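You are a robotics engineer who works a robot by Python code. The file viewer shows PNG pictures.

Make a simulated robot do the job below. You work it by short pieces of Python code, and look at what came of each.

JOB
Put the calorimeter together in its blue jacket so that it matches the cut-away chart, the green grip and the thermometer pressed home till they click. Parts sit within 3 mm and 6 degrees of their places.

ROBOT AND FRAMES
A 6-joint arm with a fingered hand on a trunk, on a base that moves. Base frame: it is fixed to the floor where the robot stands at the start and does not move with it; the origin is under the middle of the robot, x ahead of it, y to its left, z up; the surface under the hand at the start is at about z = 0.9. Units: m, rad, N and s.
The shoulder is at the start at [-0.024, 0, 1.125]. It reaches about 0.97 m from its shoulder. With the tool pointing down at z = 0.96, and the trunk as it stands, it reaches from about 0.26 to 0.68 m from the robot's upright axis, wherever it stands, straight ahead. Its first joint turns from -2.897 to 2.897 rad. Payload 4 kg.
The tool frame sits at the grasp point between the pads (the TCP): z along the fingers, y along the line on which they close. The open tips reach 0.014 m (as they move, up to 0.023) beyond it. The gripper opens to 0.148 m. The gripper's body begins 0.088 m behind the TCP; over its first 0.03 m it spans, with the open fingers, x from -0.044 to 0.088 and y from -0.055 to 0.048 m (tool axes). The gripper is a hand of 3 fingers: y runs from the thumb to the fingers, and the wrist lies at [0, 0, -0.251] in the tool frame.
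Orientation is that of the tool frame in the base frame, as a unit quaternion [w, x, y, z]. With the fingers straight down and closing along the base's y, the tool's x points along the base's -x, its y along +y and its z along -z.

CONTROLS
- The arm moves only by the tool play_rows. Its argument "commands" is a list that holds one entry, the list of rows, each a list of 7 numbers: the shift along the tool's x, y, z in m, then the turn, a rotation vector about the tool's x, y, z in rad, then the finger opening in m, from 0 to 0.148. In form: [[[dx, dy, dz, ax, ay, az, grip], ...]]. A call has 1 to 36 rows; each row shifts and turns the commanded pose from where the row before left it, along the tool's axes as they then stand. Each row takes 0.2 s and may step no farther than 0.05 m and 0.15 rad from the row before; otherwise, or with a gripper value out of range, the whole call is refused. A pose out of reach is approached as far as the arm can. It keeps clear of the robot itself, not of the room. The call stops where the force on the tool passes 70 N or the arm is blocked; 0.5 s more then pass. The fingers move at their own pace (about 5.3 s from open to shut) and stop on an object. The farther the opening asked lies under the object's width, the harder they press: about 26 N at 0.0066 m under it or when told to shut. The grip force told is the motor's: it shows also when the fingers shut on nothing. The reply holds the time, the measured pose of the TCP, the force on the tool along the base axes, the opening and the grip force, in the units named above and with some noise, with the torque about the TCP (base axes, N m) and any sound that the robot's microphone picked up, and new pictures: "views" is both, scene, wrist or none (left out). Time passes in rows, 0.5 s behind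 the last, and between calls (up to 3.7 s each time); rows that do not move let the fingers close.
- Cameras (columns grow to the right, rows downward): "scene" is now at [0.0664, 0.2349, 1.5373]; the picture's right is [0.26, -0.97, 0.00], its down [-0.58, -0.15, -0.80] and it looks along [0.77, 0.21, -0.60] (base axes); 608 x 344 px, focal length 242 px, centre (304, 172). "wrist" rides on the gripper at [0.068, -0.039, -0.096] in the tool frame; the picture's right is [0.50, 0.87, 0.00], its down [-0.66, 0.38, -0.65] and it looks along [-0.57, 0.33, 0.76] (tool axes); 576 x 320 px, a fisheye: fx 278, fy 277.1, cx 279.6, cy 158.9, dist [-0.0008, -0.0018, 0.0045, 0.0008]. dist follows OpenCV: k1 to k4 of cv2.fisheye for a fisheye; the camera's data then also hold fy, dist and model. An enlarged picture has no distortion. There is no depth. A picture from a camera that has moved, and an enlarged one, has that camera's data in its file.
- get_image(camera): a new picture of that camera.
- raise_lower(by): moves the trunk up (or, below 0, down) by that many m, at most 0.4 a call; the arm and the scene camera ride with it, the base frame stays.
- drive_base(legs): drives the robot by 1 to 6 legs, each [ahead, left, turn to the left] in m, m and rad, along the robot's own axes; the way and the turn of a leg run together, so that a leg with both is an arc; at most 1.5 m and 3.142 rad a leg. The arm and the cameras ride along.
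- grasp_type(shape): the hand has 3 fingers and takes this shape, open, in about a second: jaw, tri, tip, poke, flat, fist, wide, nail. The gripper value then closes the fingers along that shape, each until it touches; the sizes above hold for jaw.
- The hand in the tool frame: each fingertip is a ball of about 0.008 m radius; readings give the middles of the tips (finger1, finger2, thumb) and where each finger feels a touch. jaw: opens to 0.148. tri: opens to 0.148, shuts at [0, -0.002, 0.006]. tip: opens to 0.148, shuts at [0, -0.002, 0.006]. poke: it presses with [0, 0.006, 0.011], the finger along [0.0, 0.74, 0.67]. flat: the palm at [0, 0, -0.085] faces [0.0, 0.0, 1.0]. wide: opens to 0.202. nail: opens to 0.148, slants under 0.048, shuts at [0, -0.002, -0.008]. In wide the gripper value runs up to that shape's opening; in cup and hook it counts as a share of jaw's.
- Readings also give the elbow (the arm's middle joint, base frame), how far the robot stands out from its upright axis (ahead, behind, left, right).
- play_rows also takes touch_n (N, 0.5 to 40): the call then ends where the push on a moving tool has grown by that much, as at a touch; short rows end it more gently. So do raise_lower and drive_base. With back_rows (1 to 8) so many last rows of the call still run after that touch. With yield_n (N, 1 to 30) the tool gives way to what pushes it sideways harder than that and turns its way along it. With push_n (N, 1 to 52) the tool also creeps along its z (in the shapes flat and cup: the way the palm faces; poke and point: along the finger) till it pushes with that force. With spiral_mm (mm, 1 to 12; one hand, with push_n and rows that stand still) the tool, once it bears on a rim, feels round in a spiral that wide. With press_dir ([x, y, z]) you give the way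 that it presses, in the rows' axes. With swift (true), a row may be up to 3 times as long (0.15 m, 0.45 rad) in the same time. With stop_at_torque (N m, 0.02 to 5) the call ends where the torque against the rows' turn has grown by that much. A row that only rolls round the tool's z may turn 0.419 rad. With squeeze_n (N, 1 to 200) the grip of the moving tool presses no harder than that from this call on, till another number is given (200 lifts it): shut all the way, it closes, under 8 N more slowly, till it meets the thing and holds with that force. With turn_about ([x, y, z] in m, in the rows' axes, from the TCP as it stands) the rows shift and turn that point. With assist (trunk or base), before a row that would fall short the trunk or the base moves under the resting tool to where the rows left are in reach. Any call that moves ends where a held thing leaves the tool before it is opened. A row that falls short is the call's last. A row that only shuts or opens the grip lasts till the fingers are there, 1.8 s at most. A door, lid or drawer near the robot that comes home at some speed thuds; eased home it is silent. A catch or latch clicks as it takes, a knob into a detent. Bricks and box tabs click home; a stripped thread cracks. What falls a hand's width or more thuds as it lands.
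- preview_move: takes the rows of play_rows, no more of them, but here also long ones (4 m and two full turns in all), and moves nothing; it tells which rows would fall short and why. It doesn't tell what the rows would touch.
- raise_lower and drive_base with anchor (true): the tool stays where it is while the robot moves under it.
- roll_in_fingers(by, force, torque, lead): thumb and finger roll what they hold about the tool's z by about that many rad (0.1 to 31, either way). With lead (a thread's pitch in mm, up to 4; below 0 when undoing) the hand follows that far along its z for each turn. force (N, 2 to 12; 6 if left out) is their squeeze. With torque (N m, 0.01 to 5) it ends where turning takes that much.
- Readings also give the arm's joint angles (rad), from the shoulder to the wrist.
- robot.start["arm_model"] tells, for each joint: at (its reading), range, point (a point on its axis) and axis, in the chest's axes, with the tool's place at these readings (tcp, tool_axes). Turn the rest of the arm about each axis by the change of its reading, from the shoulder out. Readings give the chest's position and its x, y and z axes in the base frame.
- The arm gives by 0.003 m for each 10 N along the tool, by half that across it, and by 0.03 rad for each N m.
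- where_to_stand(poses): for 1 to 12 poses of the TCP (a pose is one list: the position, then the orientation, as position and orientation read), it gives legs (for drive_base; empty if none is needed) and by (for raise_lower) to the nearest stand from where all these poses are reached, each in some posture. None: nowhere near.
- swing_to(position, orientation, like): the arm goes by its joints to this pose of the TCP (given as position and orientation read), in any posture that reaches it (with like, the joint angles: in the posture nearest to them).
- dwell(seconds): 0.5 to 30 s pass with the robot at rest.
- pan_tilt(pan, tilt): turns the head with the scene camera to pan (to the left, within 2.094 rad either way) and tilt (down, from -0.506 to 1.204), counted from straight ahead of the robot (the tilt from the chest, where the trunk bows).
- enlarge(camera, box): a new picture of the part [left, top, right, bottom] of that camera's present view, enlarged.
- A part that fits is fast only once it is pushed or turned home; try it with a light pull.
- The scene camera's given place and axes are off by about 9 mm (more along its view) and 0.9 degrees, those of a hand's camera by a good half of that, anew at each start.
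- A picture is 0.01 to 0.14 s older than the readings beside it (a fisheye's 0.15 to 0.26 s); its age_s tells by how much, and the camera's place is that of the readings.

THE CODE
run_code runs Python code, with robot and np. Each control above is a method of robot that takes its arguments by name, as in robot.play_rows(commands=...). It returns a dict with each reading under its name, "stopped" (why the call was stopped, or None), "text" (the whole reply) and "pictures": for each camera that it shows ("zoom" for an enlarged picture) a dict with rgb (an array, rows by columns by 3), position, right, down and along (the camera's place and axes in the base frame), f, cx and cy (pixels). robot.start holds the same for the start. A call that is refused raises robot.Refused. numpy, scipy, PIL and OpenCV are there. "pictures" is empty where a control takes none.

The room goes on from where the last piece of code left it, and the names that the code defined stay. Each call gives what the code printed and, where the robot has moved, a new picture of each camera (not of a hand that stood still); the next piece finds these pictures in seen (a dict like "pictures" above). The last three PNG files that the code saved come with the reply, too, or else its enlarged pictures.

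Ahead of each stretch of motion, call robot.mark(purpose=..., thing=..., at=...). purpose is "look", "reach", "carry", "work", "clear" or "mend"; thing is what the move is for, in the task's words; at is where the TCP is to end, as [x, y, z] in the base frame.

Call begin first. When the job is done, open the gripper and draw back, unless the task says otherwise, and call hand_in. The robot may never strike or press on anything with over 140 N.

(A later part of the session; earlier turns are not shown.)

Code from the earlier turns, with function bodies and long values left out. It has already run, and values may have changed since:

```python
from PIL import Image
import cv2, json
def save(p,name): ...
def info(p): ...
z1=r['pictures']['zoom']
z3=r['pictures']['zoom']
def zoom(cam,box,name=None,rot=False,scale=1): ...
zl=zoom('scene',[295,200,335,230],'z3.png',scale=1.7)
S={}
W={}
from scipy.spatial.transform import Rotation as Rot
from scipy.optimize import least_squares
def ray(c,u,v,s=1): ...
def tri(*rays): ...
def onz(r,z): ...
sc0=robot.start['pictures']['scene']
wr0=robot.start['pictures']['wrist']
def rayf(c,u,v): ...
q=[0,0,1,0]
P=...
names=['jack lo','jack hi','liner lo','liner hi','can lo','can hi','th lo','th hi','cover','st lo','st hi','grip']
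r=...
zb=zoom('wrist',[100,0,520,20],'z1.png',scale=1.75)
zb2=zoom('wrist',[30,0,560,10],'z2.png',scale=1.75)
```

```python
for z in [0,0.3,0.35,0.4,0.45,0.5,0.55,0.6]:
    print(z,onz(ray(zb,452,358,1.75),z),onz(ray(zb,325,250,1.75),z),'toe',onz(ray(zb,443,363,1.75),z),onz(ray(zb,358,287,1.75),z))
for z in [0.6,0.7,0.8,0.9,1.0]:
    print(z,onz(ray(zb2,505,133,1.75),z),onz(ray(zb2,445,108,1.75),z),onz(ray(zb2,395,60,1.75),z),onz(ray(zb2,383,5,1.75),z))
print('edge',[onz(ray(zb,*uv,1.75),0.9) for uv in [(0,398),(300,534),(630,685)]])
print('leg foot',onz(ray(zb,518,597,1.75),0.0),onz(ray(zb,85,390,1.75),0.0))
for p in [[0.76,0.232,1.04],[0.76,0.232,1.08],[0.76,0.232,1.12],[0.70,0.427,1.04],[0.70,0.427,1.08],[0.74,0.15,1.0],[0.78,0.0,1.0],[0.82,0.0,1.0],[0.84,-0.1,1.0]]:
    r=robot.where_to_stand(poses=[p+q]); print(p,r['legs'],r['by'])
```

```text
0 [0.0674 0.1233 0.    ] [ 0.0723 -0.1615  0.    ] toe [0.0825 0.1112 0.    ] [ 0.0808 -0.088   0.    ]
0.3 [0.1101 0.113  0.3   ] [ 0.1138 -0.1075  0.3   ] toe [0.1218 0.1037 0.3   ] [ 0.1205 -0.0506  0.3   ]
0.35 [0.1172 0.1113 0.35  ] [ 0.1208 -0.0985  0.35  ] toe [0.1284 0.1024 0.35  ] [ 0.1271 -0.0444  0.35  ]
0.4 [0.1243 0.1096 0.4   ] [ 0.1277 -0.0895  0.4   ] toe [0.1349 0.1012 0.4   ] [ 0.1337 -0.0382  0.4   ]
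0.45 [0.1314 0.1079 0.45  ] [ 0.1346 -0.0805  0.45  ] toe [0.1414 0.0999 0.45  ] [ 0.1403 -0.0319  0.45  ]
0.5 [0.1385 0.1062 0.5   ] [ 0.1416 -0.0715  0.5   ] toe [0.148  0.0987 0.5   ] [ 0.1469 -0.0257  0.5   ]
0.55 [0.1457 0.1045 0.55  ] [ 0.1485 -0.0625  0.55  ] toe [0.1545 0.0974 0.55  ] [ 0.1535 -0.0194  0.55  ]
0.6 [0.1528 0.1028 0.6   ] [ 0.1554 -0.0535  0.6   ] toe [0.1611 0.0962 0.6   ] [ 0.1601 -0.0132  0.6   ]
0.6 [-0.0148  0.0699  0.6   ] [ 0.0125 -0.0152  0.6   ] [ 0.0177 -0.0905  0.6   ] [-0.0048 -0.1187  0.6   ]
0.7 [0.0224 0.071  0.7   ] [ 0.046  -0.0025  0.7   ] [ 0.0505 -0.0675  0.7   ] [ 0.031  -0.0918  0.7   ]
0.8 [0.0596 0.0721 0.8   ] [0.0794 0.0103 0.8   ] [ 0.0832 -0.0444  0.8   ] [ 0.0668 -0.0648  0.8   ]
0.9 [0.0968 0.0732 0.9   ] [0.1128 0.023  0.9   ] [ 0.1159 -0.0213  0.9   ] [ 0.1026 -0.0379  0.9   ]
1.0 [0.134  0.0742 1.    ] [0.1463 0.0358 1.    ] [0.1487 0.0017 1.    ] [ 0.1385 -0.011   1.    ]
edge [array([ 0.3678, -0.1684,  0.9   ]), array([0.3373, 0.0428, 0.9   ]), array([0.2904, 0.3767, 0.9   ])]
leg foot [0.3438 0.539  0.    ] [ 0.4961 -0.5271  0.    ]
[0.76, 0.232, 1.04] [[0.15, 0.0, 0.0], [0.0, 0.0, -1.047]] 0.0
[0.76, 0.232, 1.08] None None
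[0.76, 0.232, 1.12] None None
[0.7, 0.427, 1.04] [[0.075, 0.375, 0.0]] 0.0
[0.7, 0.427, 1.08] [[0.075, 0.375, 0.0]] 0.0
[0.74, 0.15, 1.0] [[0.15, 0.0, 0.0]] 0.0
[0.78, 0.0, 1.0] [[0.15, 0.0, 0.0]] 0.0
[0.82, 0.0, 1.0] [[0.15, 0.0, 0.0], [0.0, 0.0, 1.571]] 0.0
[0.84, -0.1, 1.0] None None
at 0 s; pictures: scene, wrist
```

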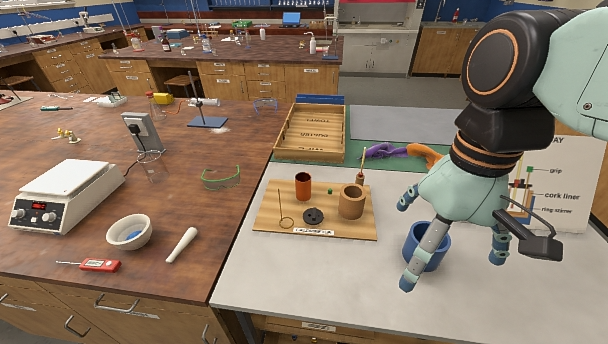

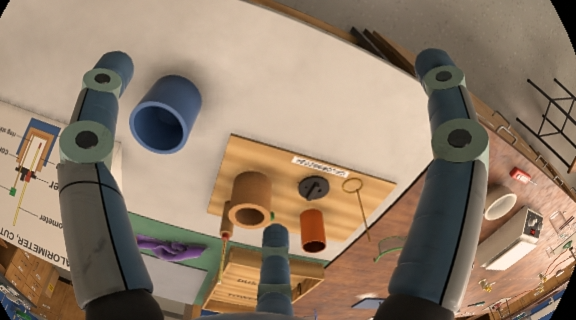

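```python
import time, pickle
VIEWS=[]
def Rq(qq): return Rot.from_quat([qq[1],qq[2],qq[3],qq[0]]).as_matrix()
last=robot.start
def capture(name,scene=False):
    t0=time.time()
    v={'name':name,'pos':np.array(last['position']),'R':Rq(last['orientation']),'read':{k:x for k,x in last.items() if k!='pictures'},'w':[],'s':[]}
    for x0 in (100,220,340):
        for y0 in (40,160):
            v['w'].append(zoom('wrist',[x0,y0,x0+120,y0+120]))
    if scene:
        for x0 in (4,204,404):
            for y0 in (4,116,228):
                v['s'].append(zoom('scene',[x0,y0,x0+200,y0+113]))
    VIEWS.append(v); print('captured',name,round(time.time()-t0,1),'s')
    return v
v=capture('start',scene=True)
def sheet(ims,name,cols=3,scale=1):
    a=[np.asarray(i['rgb'] if isinstance(i,dict) else i).astype(np.uint8) for i in ims]
    while len(a)%cols: a.append(np.zeros_like(a[0]))
    im=np.vstack([np.hstack(a[i:i+cols]) for i in range(0,len(a),cols)])
    if scale!=1: im=cv2.resize(im,None,fx=scale,fy=scale,interpolation=cv2.INTER_AREA)
    Image.fromarray(im).save(name)
sheet([v['w'][i] for i in (0,2,4,1,3,5)],'z1.png',scale=0.7)
print(hasattr(cv2,'SIFT_create'))
```

```text
captured start 14.1 s
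True
at 0 s; pictures: z1.png
```

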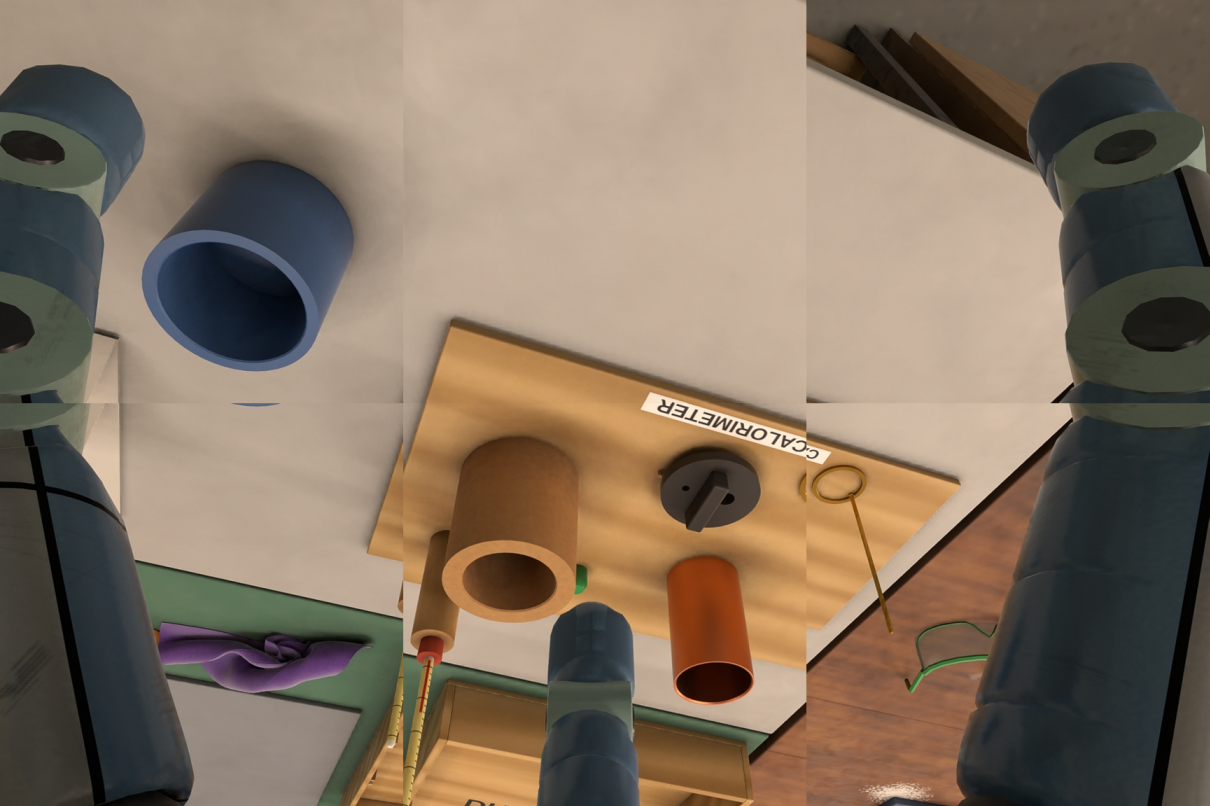

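```python
robot.mark(purpose='reach',thing='cork liner',at=[0.45,0.32,1.234])
last=robot.drive_base(legs=[[0.152,0.151,0.141]])
print(last['text'])
```

```text
t: 2.4
position: [0.444, 0.3198, 1.2339]
orientation: [0.001, -0.073, 0.997, 0.0]
wrist_force: [0.2, 0.4, 0.5]
torque: [0.01, 0.01, 0.0]
gripper_width: 0.1477
finger_force: 0.1
shape: jaw
fingertips: [[0.0707, 0.0412, 0.0054], [-0.0712, 0.0414, 0.0061], [0.0001, -0.0817, 0.0058]]
joint angles: [-0.37, -0.169, 0.0, 1.772, -0.049, 1.415, -1.196]
elbow: [0.1391, 0.1466, 1.5013]
trunk travel left (down, up): [-0.275, 0.042]
robot x, y, heading: [0.1367, 0.1581, 0.145]
stands out: [0.408, 0.278, 0.347, 0.26]
chest position: [0.0847, 0.1501, 1.1292]
chest axes: [[0.9808, 0.1432, -0.1323], [-0.1444, 0.9895, 0.0002], [0.1309, 0.0189, 0.9912]]
head pan, tilt: [0.26, 0.641]
at 2 s; pictures: scene, wrist
```

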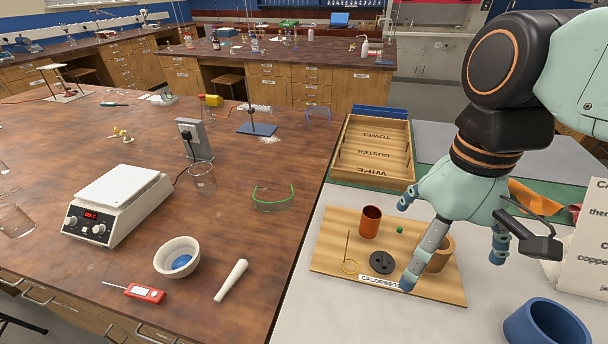

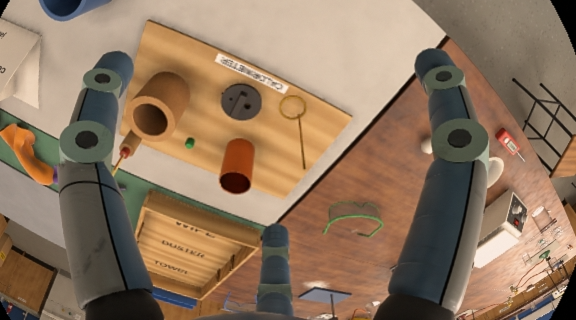

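```python
print(last['orientation'],last['position'])
v=capture('stand',scene=True)
robot.mark(purpose='look',thing='calorimeter parts and blue jacket',at=list(map(float,last['position'])))
last=robot.pan_tilt(pan=-0.58,tilt=0.80)
print(last['text'])
v=capture('stand2',scene=True)
print(info(v['w'][0]),info(v['s'][0]))
sheet([v['w'][i] for i in (0,2,4,1,3,5)],'z1.png',scale=0.7)
```

```text
[0.001, -0.073, 0.997, 0.0] [0.444, 0.3198, 1.2339]
captured stand 12.9 s
t: 4.0
position: [0.4442, 0.3203, 1.2338]
orientation: [0.001, -0.073, 0.997, 0.0]
wrist_force: [-0.1, 0.9, 0.4]
torque: [-0.01, 0.03, 0.0]
gripper_width: 0.1477
finger_force: 0.1
shape: jaw
fingertips: [[0.0707, 0.0412, 0.0054], [-0.0712, 0.0414, 0.0061], [0.0001, -0.0817, 0.0058]]
joint angles: [-0.37, -0.169, 0.0, 1.772, -0.049, 1.415, -1.196]
elbow: [0.1391, 0.1466, 1.5013]
trunk travel left (down, up): [-0.275, 0.042]
robot x, y, heading: [0.1368, 0.1583, 0.145]
stands out: [0.408, 0.278, 0.36, 0.26]
chest position: [0.0849, 0.1505, 1.1292]
chest axes: [[0.9808, 0.1432, -0.1324], [-0.1445, 0.9895, 0.0], [0.131, 0.0191, 0.9912]]
head pan, tilt: [-0.579, 0.799]
captured stand2 12.7 s
{'position': array([0.3821, 0.2727, 1.3313]), 'right': array([-0.6198,  0.7847, -0.    ]), 'down': array([0.593 , 0.4683, 0.655 ]), 'along': array([ 0.514 ,  0.406 , -0.7556]), 'f': 961.5, 'cx': 785.2, 'cy': 546.4, 'age_s': 0.189} {'position': array([0.1627, 0.3243, 1.5225]), 'right': array([-0.4209, -0.9071,  0.    ]), 'down': array([-0.6502,  0.3017, -0.6973]), 'along': array([ 0.6325, -0.2935, -0.7167]), 'f': 735.0, 'cx': 912.0, 'cy': 511.0, 'age_s': 0.04}
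at 4 s; pictures: scene, wrist, z1.png
```

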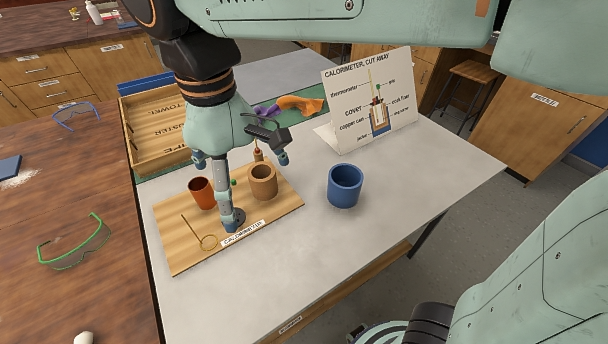

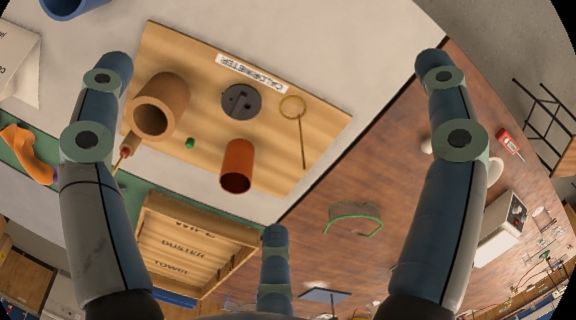

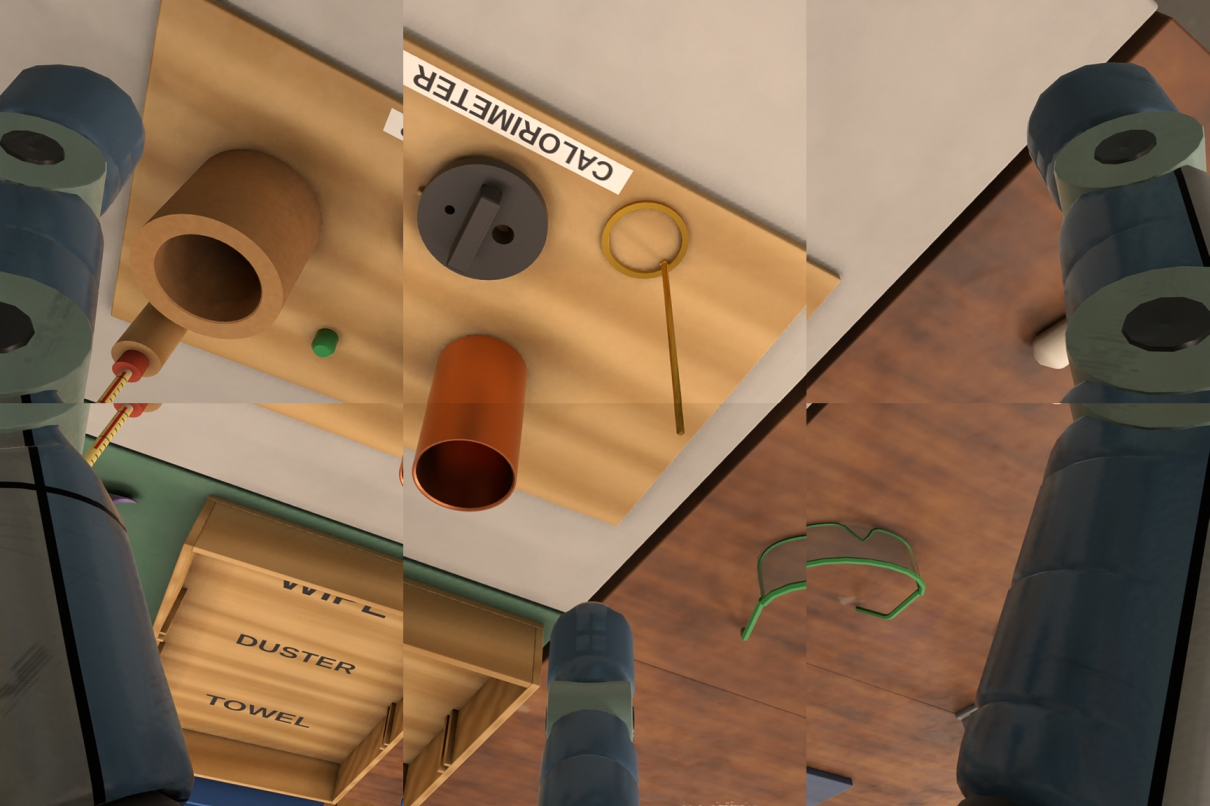

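```python
zch=zoom('scene',[315,40,425,158],'z1.png',scale=2.4)
zch2=zoom('scene',[355,85,405,142],'z2.png',scale=2.4)
v['s'].append(zoom('scene',[320,158,372,212],'z3.png',scale=2))
v['w'].append(zoom('wrist',[25,0,125,30]))
```

```text
at 4 s; pictures: z1.png, z2.png, z3.png
```

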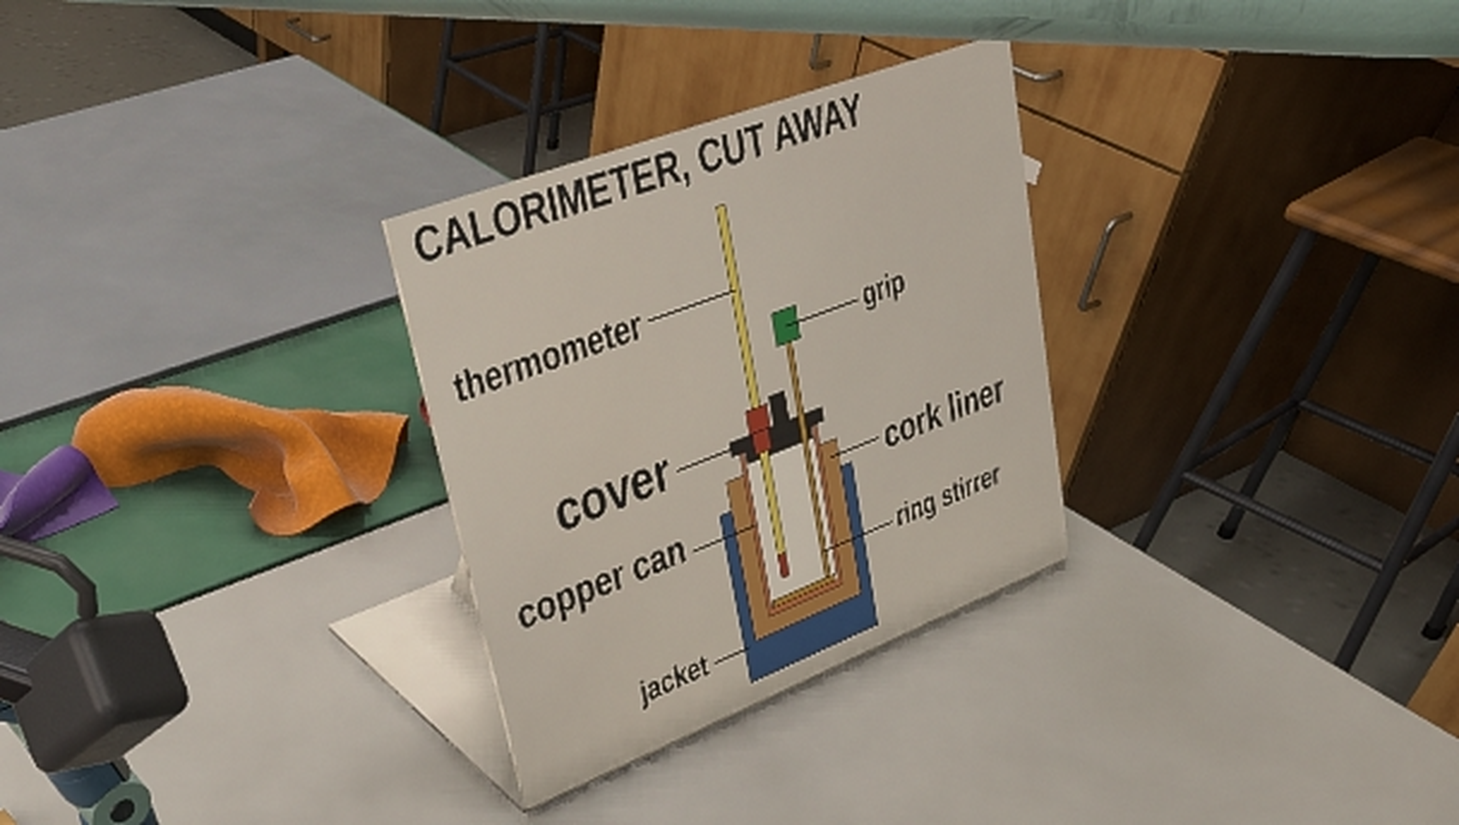

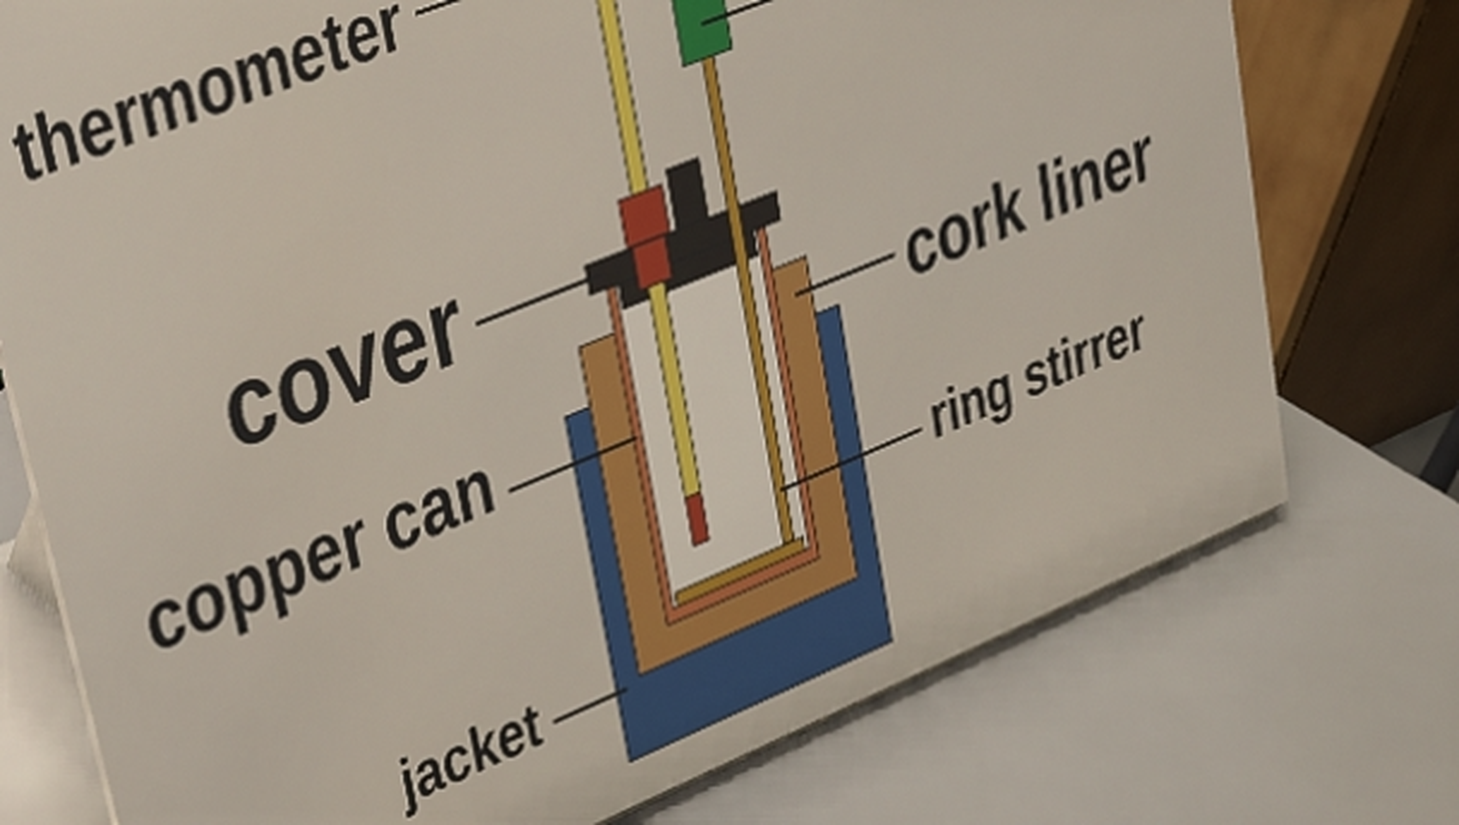

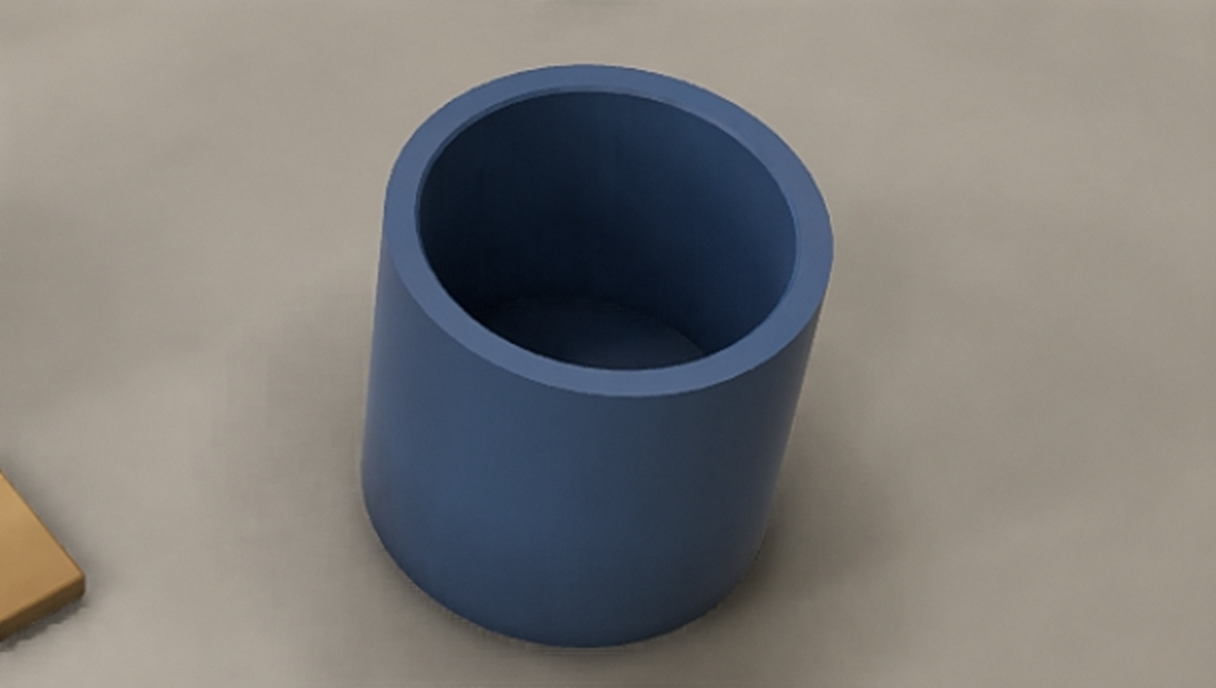

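```python
def camR(c): 
    M=np.array([c['right'],c['down'],c['along']]).T
    U,_,Vt=np.linalg.svd(M); return U@Vt
for v in VIEWS:
    c=v['w'][0]
    print(v['name'],v['R'].T@(c['position']-v['pos']),(v['R'].T@camR(c)).T.ravel())
v=VIEWS[2]
a=zoom('scene',[145,135,310,280],'z1.png',scale=2.4); v['s'].append(a)
b=zoom('wrist',[110,10,360,205],'z2.png',scale=2); v['w'].append(b)
save(v['w'][6],'z3.png')
```

```text
start [ 0.069  -0.0389 -0.096 ] [ 0.4992  0.8665 -0.0003 -0.6558  0.3776 -0.6537 -0.5663  0.3265  0.7567]
stand [ 0.0682 -0.038  -0.0975] [ 0.4989  0.8667 -0.0012 -0.6561  0.3768 -0.6539 -0.5663  0.327   0.7566]
stand2 [ 0.0682 -0.0381 -0.0976] [ 0.4989  0.8667 -0.0011 -0.6562  0.3769 -0.6538 -0.5662  0.3269  0.7567]
at 4 s; pictures: z1.png, z2.png, z3.png
```

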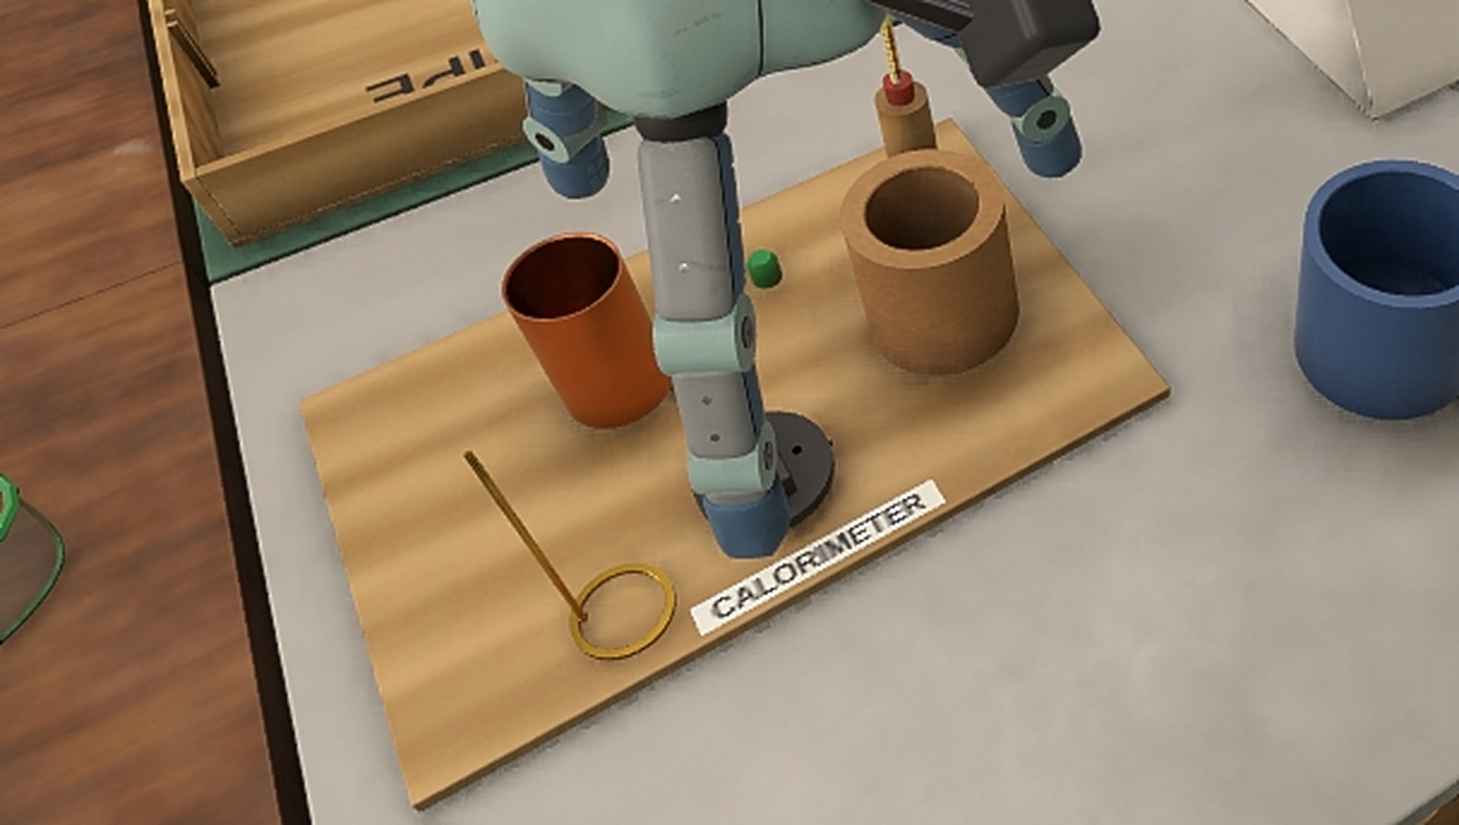

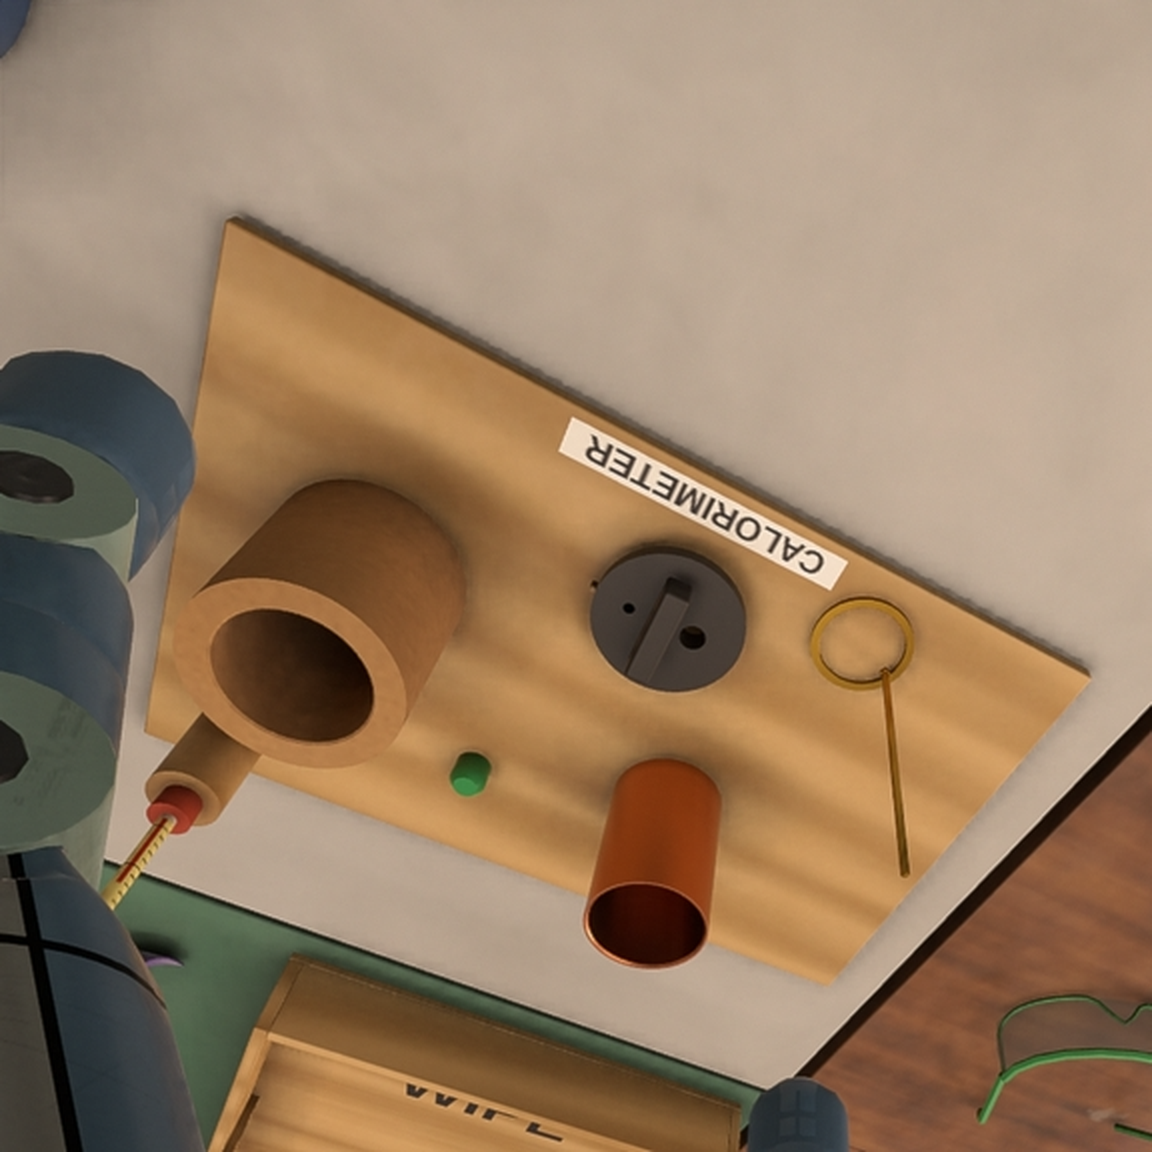

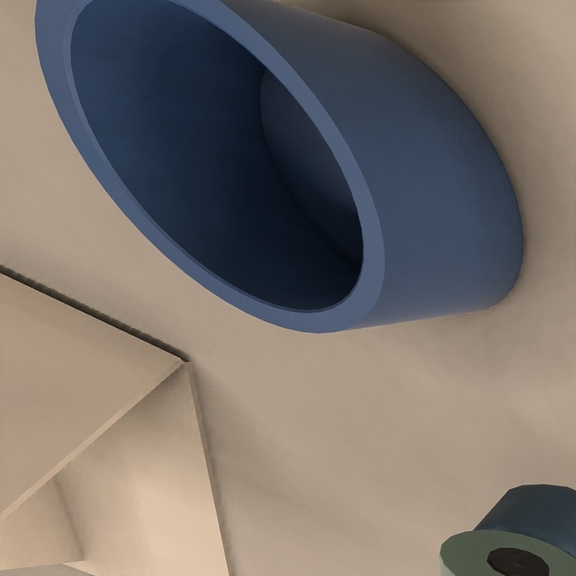

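```python
VIEWS[0]['s']+= [z1,S['stir'],S['therm'],S['can'],zl]
VIEWS[0]['w']+= [z3,W['stir'],W['therm'],W['jack']]
def tag():
    for i,v in enumerate(VIEWS):
        for k in 'ws':
            for c in v[k]: c['vi']=i; c['k']=k
tag()
PR={}; PRI={}   # parameters, priors
def setp(prior=None,**kw):
    for k,x in kw.items():
        PR[k]=float(x)
        if prior is not None: PRI[k]=(float(x),prior)
for k,(st,sr) in {'w':(0.004,0.007),'s':(0.008,0.012)}.items():
    for j in range(3):
        setp(st,**{f'{k}t{j}':0}); setp(sr,**{f'{k}r{j}':0})
def addview(i):
    for k in 'ws':
        for j in range(3):
            if f'v{i}{k}t{j}' not in PR:
                setp(0.001,**{f'v{i}{k}t{j}':0}); setp(0.001,**{f'v{i}{k}r{j}':0})
for i in range(3): addview(i)
def vec(p,n): return np.array([p[n+'0'],p[n+'1'],p[n+'2']])
def rod(r): return cv2.Rodrigues(np.asarray(r,float))[0]
def cam(c,p=None):
    p=p or PR; k=c['k']
    if 'R0' not in c: c['R0']=camR(c)
    R0=c['R0']; R=R0@rod(vec(p,k+'r')); o=c['position']+R0@vec(p,k+'t')
    n=f"v{c.get('vi')}{k}"
    if n+'t0' in p:
        R=rod(vec(p,n+'r'))@R; o=o+vec(p,n+'t')
    return o,R
def proj(c,X,p=None,oR=None):
    o,R=oR or cam(c,p); Y=(np.atleast_2d(X)-o)@R
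    return np.c_[c['cx']+c['f']*Y[:,0]/Y[:,2],c['cy']+c['f']*Y[:,1]/Y[:,2]]
def cray(c,u,v,s=1):
    o,R=cam(c); d=R@np.array([(u/s-c['cx'])/c['f'],(v/s-c['cy'])/c['f'],1]); return o,d/np.linalg.norm(d)
setp(None,bx=0.66,by=0.36,bz=0.908,ba=0.141,bw=0.2,bd=0.13,lx0=-0.125,lx1=-0.11,ly0=-0.06,ly1=0.06)
def bpt(p,a,l,dz=0):
    c,s=np.cos(p['ba']),np.sin(p['ba']); return np.array([p['bx']+c*a-s*l,p['by']+s*a+c*l,p['bz']+dz])
setp(None,rodx=0.565,rody=0.46,rodz=1.05,holex=0.6,holey=0.34,covz=0.92,canx=0.7,cany=0.43,canz=0.995,linx=0.67,liny=0.247,linz=0.99,thx=0.76,thy=0.23,colz=1.005,thz=1.11,grx=0.735,gry=0.33,grz=0.93,jx=0.55,jy=0.025,jz=0.99)
PT={'A':lambda p:bpt(p,-p['bd'],p['bw']),'B':lambda p:bpt(p,-p['bd'],-p['bw']),'C':lambda p:bpt(p,p['bd'],-p['bw']),'D':lambda p:bpt(p,p['bd'],p['bw']),
 'L1':lambda p:bpt(p,p['lx1'],p['ly1']),'L2':lambda p:bpt(p,p['lx0'],p['ly1']),'L3':lambda p:bpt(p,p['lx1'],p['ly0']),'L4':lambda p:bpt(p,p['lx0'],p['ly0']),
 'rodtop':lambda p:np.array([p['rodx'],p['rody'],p['rodz']]),'rodbase':lambda p:np.array([p['rodx'],p['rody'],p['bz']+0.003]),
 'hole':lambda p:np.array([p['holex'],p['holey'],p['covz']]),'can':lambda p:np.array([p['canx'],p['cany'],p['canz']]),
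 'lin':lambda p:np.array([p['linx'],p['liny'],p['linz']]),'col':lambda p:np.array([p['thx'],p['thy'],p['colz']]),'th':lambda p:np.array([p['thx'],p['thy'],p['thz']]),
 'grip':lambda p:np.array([p['grx'],p['gry'],p['grz']]),'jack':lambda p:np.array([p['jx'],p['jy'],p['jz']])}
OBS=[]
def ob(c,s,sig=0.7,**kw):
    for n,uv in kw.items(): OBS.append((c,n,np.array(uv)/s,sig))
ob(S['stir'],2,A=(87,638),L1=(661,614),L2=(652,667),rodtop=(451,80),hole=(1003.5,453),rodbase=(496,516),grip=(1160,88))
ob(z1,1,B=(483,328),D=(147,137),L3=(347.5,299),L4=(346.5,312),lin=(407,178))
ob(S['therm'],2,C=(737,592),th=(681,76),col=(621,433)); ob(S['can'],2,can=(354,205))
ob(z3,1,A=(547,236),B=(96,101),L3=(255,174),L4=(261,159),th=(55,516))
ob(W['stir'],1.75,1.5,rodtop=(933,897),hole=(130,203),rodbase=(739,238),L1=(605,93),L2=(646,36),can=(236,930),D=(594,885))
ob(W['therm'],1.75,1.5,col=(349,651),lin=(566,443),C=(193,418)); ob(W['jack'],1.75,6,jack=(475,675))
ob(a,2.4,A=(415,805),B=(1171,389),C=(950,118),D=(300,403),L1=(691,608),L2=(701,636),L3=(932,480),L4=(946,501),rodtop=(469,455),hole=(797,450),can=(562,276),lin=(922,208),col=(897,82),grip=(763,257),rodbase=(582,617))
ob(b,2,A=(1090,678),B=(228,221),C=(146,732),D=(829,986),L1=(831,589),L2=(847,562),L3=(559,451),L4=(572,417),rodtop=(905,874),hole=(628.5,608),can=(647,926),lin=(292,677),col=(170,819),grip=(466,783),rodbase=(885,671))
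ob(VIEWS[2]['s'][9],2,4,jack=(607,226))
def solve(resf,keys,loss='soft_l1',verbose=True):
    x0=np.array([PR[k] for k in keys])
    def f(x):
        p=dict(PR); p.update(zip(keys,x))
        return np.r_[resf(p),[(p[k]-PRI[k][0])/PRI[k][1] for k in keys if k in PRI]]
    s=least_squares(f,x0,loss=loss,f_scale=1.5,x_scale=1e-3,max_nfev=25)
    PR.update(zip(keys,map(float,s.x)))
    sd=np.sqrt(np.diag(np.linalg.pinv(s.jac.T@s.jac)))
    if verbose: print('rms',np.sqrt(np.mean(s.fun**2)),len(s.fun))
    return dict(zip(keys,sd))
def ptres(p): return np.concatenate([(proj(c,PT[n](p),p)[0]-uv)/sg for c,n,uv,sg in OBS])
sd=solve(ptres,list(PR))
def show(sd,pre=None): print('; '.join(f'{k} {PR[k]:.4f}±{sd[k]:.4f}' for k in sd if (k.startswith(pre) if pre else not k.startswith('v'))))
show(sd); show(sd,'v')
```

```text
rms 0.6182152333454273 174
wt0 0.0011±0.0025; wr0 0.0036±0.0024; wt1 -0.0003±0.0027; wr1 -0.0024±0.0034; wt2 -0.0012±0.0034; wr2 0.0014±0.0039; st0 -0.0033±0.0026; sr0 -0.0257±0.0027; st1 -0.0007±0.0035; sr1 -0.0172±0.0042; st2 0.0038±0.0033; sr2 0.0041±0.0034; bx 0.6678±0.0041; by 0.3687±0.0033; bz 0.9009±0.0050; ba 0.1580±0.0049; bw 0.2003±0.0015; bd 0.1300±0.0010; lx0 -0.1244±0.0010; lx1 -0.1087±0.0009; ly0 -0.0653±0.0006; ly1 0.0656±0.0006; rodx 0.5663±0.0035; rody 0.4633±0.0033; rodz 1.0476±0.0044; holex 0.6068±0.0037; holey 0.3457±0.0031; covz 0.9164±0.0050; canx 0.6998±0.0044; cany 0.4248±0.0036; canz 0.9957±0.0047; linx 0.6697±0.0041; liny 0.2464±0.0032; linz 0.9934±0.0047; thx 0.7610±0.0047; thy 0.2311±0.0035; colz 1.0030±0.0047; thz 1.1102±0.0042; grx 0.7326±0.0063; gry 0.3312±0.0035; grz 0.9292±0.0066; jx 0.5530±0.0059; jy 0.0238±0.0038; jz 0.9861±0.0074
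v0wt0 -0.0000±0.0009; v0wr0 0.0000±0.0009; v0wt1 -0.0001±0.0009; v0wr1 -0.0003±0.0010; v0wt2 0.0008±0.0010; v0wr2 0.0003±0.0009; v0st0 -0.0000±0.0009; v0sr0 -0.0001±0.0009; v0st1 -0.0001±0.0009; v0sr1 0.0000±0.0009; v0st2 -0.0001±0.0009; v0sr2 0.0004±0.0009; v1wt0 -0.0000±0.0010; v1wr0 0.0000±0.0010; v1wt1 -0.0000±0.0010; v1wr1 -0.0000±0.0010; v1wt2 -0.0000±0.0010; v1wr2 -0.0000±0.0010; v1st0 0.0000±0.0010; v1sr0 -0.0000±0.0010; v1st1 -0.0000±0.0010; v1sr1 -0.0000±0.0010; v1st2 0.0000±0.0010; v1sr2 -0.0000±0.0010; v2wt0 -0.0001±0.0009; v2wr0 -0.0001±0.0010; v2wt1 0.0002±0.0010; v2wr1 0.0003±0.0010; v2wt2 -0.0007±0.0009; v2wr2 -0.0004±0.0010; v2st0 0.0001±0.0010; v2sr0 0.0001±0.0009; v2st1 0.0000±0.0009; v2sr1 0.0000±0.0009; v2st2 0.0001±0.0009; v2sr2 -0.0003±0.0009
at 4 s; pictures: none, as the robot has not moved
```

```python
from scipy.ndimage import map_coordinates, gaussian_filter1d
def rad(c,uv,s,cx,cy,z): 
    X=onz(cray(c,*uv,s),z); return round(float(np.hypot(X[0]-cx,X[1]-cy)),4)
print('jack',[rad(W['jack'],uv,1.75,PR['jx'],PR['jy'],PR['jz']) for uv in [(143,595),(793,745),(360,411),(560,931),(199,600),(745,740)]])
print('lin',[rad(W['therm'],uv,1.75,PR['linx'],PR['liny'],PR['linz']) for uv in [(384,435),(746,445),(440,437),(693,445)]])
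print('can',[rad(W['stir'],uv,1.75,PR['canx'],PR['cany'],PR['canz']) for uv in [(85,935),(386,920),(96,935),(377,920)]])
print('cov',[onz(cray(W['stir'],*uv,1.75),PR['covz']) for uv in [(37,230),(410,210),(235,94),(220,349)]])
print('ring',[onz(cray(W['stir'],*uv,1.75),PR['bz']+0.003) for uv in [(556,205),(815,183),(700,106),(665,282)]])
print('col',[rad(W['therm'],uv,1.75,PR['thx'],PR['thy'],PR['colz']) for uv in [(315,650),(383,652)]])
print('bighole',onz(cray(zl,409,297,1.7),PR['covz']),onz(cray(zl,374,297,1.7),PR['covz']),onz(cray(zl,589.5,310,1.7),PR['covz']),onz(cray(zl,574,310,1.7),PR['covz']))
```

```text
jack [0.0515, 0.0522, 0.0491, 0.0551, 0.0429, 0.0442]
lin [0.0425, 0.0424, 0.0295, 0.0299]
can [0.0292, 0.0289, 0.0271, 0.0272]
cov [array([0.6217, 0.3346, 0.9164]), array([0.582 , 0.3926, 0.9164]), array([0.5732, 0.3465, 0.9164]), array([0.6327, 0.384 , 0.9164])]
ring [array([0.5767, 0.4258, 0.9039]), array([0.547 , 0.4652, 0.9039]), array([0.5418, 0.4324, 0.9039]), array([0.5835, 0.4584, 0.9039])]
col [0.0089, 0.0082]
bighole [0.6017 0.3767 0.9164] [0.6002 0.3825 0.9164] [0.6068 0.3458 0.9164] [0.6061 0.3484 0.9164]
at 4 s; pictures: none, as the robot has not moved
```

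```python
setp(None,jro=0.052,jri=0.0435,linro=0.0425,linri=0.030,canro=0.029,covx=0.6025,covy=0.3645,covr=0.035,ringx=0.5622,ringy=0.4455,ringr=0.0247,ringri=0.021,colr=0.0085,bigx=0.6017,bigy=0.3767,bigr=0.006,holer=0.0027,tz=0.893,ringh=0.003)
def circ(x,y,z,r,t): return np.c_[x+r*np.cos(t),y+r*np.sin(t),np.full(len(t),z)]
def seg(A,B,t): return A+np.outer(t,B-A)
# name: (function(p,t), kind, centre function, part)
PM={}
def addc(name,f,kind,part): PM[name]=dict(f=lambda p,t,f=f:circ(*f(p),t),kind=kind,c=f,part=part)
def adds(name,fa,fb,part): PM[name]=dict(f=lambda p,t:seg(fa(p),fb(p),t),kind='seg',part=part)
addc('jo',lambda p:(p['jx'],p['jy'],p['jz'],p['jro']),'all','jack')
addc('ji',lambda p:(p['jx'],p['jy'],p['jz'],p['jri']),'near','jack')
addc('jb',lambda p:(p['jx'],p['jy'],p['tz'],p['jro']),'near','jack')
addc('lo',lambda p:(p['linx'],p['liny'],p['linz'],p['linro']),'near','lin')
addc('li',lambda p:(p['linx'],p['liny'],p['linz'],p['linri']),'near','lin')
addc('lb',lambda p:(p['linx'],p['liny'],p['bz'],p['linro']),'near','lin')
addc('co',lambda p:(p['canx'],p['cany'],p['canz'],p['canro']),'far','can')
addc('cb',lambda p:(p['canx'],p['cany'],p['bz'],p['canro']),'near','can')
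addc('vo',lambda p:(p['covx'],p['covy'],p['covz'],p['covr']),'far','cov')
addc('vh',lambda p:(p['holex'],p['holey'],p['covz'],p['holer']),'all','cov')
addc('vb',lambda p:(p['bigx'],p['bigy'],p['covz'],p['bigr']),'all','cov')
for n1,n2 in [('L1','L2'),('L2','L4'),('L4','L3'),('L3','L1'),('C','D')]: adds(n1+n2,PT[n1],PT[n2],'board')
def tsamp(c,m,n=60):
    if m['kind']=='seg': return np.linspace(0.06,0.94,n)
    o,_=cam(c); x,y,z,r=m['c'](PR); az=np.arctan2(o[1]-y,o[0]-x); d=np.hypot(o[1]-y,o[0]-x)
    h=np.arccos(min(r/d,0.99))
    if m['kind']=='near': return az+np.linspace(-h+0.08,h-0.08,n)
    if m['kind']=='far': return az+np.linspace(h+0.08,2*np.pi-h-0.08,n)
    return np.linspace(0,2*np.pi,n*2,endpoint=False)
def edges(c,name,w=3.0,thr=5,n=40):
    m=PM[name]; t=tsamp(c,m,n); X=m['f'](PR,t); o,R=cam(c)
    if np.min((X-o)@R[:,2])<0.02: return None
    uv=proj(c,X); d=proj(c,m['f'](PR,t+1e-4))-uv; d/=np.linalg.norm(d,axis=1)[:,None]; nr=np.c_[-d[:,1],d[:,0]]
    H,Wd=c['rgb'].shape[:2]; ok=(uv[:,0]>w+3)&(uv[:,0]<Wd-w-3)&(uv[:,1]>w+3)&(uv[:,1]<H-w-3)
    keep=[];lastp=None
    for i in np.where(ok)[0]:
        if lastp is None or np.linalg.norm(uv[i]-lastp)>3: keep.append(i); lastp=uv[i]
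    if len(keep)<4: return None
    t,uv,nr,d=t[keep],uv[keep],nr[keep],d[keep]
    s=np.arange(-w-1.5,w+1.51,0.25); im=np.asarray(c['rgb'],float); prof=0
    for e in (-1,0,1):
        Q=uv[:,None]+s[None,:,None]*nr[:,None]+e*d[:,None]
        prof=prof+np.stack([map_coordinates(im[...,k],[Q[...,1]-0.5,Q[...,0]-0.5],order=1,mode='nearest') for k in range(3)],-1)/3
    g=np.linalg.norm(gaussian_filter1d(prof,2.5,axis=1,order=1),axis=2)*4
    g=g[:,6:-6]; s=s[6:-6]; j=g.argmax(1); ii=np.arange(len(j))
    good=(j>0)&(j<len(s)-1)&(g[ii,j]>thr); j=np.clip(j,1,len(s)-2)
    off=s[j]+0.25*0.5*(g[ii,j-1]-g[ii,j+1])/(g[ii,j-1]-2*g[ii,j]+g[ii,j+1]-1e-9)
    if good.sum()<max(4,0.4*len(good)): return None
    return dict(c=c,name=name,t=t[good],uv=(uv+off[:,None]*nr)[good],n=nr[good],off=off[good])
GONE={}  # part -> first view index in which it is no longer at its first place
SINCE={}
def collect(views,w=3.0,names=None):
    E=[]
    for i in views:
        for k in 'ws':
            for c in VIEWS[i][k]:
                for n in (names or PM):
                    pt=PM[n]['part']
                    if i>=GONE.get(n,GONE.get(pt,999)) or i<SINCE.get(pt,0): continue
                    e=edges(c,n,w)
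                    if e is not None and np.median(np.abs(np.diff(e['off'])))<0.35: E.append(e)
    return E
def eres(p,E,sig=0.7):
    out=[];cache={}
    for e in E:
        c=e['c']; key=(c['vi'],c['k'])
        if key not in cache: cache[key]=cam(c,p)
        out.append(np.sum((proj(c,PM[e['name']]['f'](p,e['t']),oR=cache[key])-e['uv'])*e['n'],1)/sig)
    return np.concatenate(out)
def overlay(c,name,scale=2,names=None,extra=None):
    im=cv2.resize(np.asarray(c['rgb']).astype(np.uint8),None,fx=scale,fy=scale,interpolation=cv2.INTER_CUBIC)
    o,R=cam(c)
    L=[PM[n]['f'](PR,tsamp(c,PM[n],30)) for n in (PM if names is None else names) if names is not None or SINCE.get(PM[n]['part'],0)<=c['vi']<GONE.get(n,GONE.get(PM[n]['part'],999))]
    for XX,col in ((L,(0,255,0)),(extra or [],(255,0,255))):
        for X in XX:
            X=np.atleast_2d(X); X=X[(X-o)@R[:,2]>0.02]
            if len(X)==0: continue
            for u in proj(c,X):
                if np.abs(u).max()<5000: cv2.circle(im,tuple(int(x) for x in np.round((u*scale-0.5)*16)),20,col,-1,cv2.LINE_AA,4)
    if name: Image.fromarray(im).save(name)
    return im
t0=time.time()
for w in (7,2.5):
    E=collect([0,2],w)
    sd=solve(lambda p:np.r_[ptres(p),eres(p,E)],[k for k in PR if not k.startswith('v1')])
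show(sd); print(time.time()-t0)
overlay(b,'z1.png');overlay(W['jack'],'z2.png',1.5);overlay(VIEWS[2]['s'][9],'z3.png')
```

```text
code14:67: RuntimeWarning: invalid value encountered in sqrt
  sd=np.sqrt(np.diag(np.linalg.pinv(s.jac.T@s.jac)))
rms 1.872122628329949 3182
rms 0.8121325542972394 3675
wt0 0.0027±0.0022; wr0 0.0035±0.0012; wt1 -0.0015±0.0027; wr1 -0.0027±0.0031; wt2 -0.0027±0.0035; wr2 0.0048±0.0035; st0 -0.0044±0.0022; sr0 -0.0268±0.0010; st1 -0.0004±0.0033; sr1 -0.0144±0.0035; st2 0.0033±0.0032; sr2 0.0064±0.0032; bx 0.6627±0.0037; by 0.3674±0.0031; bz 0.9053±0.0049; ba 0.1533±0.0046; bw 0.1987±0.0013; bd 0.1292±0.0009; lx0 -0.1240±0.0008; lx1 -0.1080±0.0007; ly0 -0.0651±0.0005; ly1 0.0649±0.0005; rodx 0.5621±0.0034; rody 0.4614±0.0031; rodz 1.0508±0.0044; holex 0.6021±0.0034; holey 0.3448±0.0029; covz 0.9200±0.0048; canx 0.6951±0.0040; cany 0.4235±0.0033; canz 0.9969±0.0046; linx 0.6654±0.0037; liny 0.2461±0.0029; linz 0.9964±0.0045; thx 0.7557±0.0044; thy 0.2303±0.0033; colz 1.0053±0.0046; thz 1.1121±0.0043; grx 0.7252±0.0059; gry 0.3298±0.0033; grz 0.9344±0.0063; jx 0.5468±0.0032; jy 0.0268±0.0029; jz 0.9933±0.0046; jro 0.0509±0.0003; jri 0.0434±0.0003; linro 0.0420±0.0003; linri 0.0299±0.0002; canro 0.0283±0.0002; covx 0.5990±0.0034; covy 0.3636±0.0029; covr 0.0349±0.0002; ringx -10.7370±0.0000; ringy 10.8984±nan; ringr 7.0905±0.0000; ringri 12.0541±nan; colr 2.5270±0.0000; bigx 0.5971±0.0034; bigy 0.3754±0.0029; bigr 0.0060±0.0000; holer 0.0026±0.0000; tz 0.8966±0.0049; ringh 5.4824±0.0000
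10.021456480026245
at 4 s; pictures: z1.png, z2.png, z3.png
```

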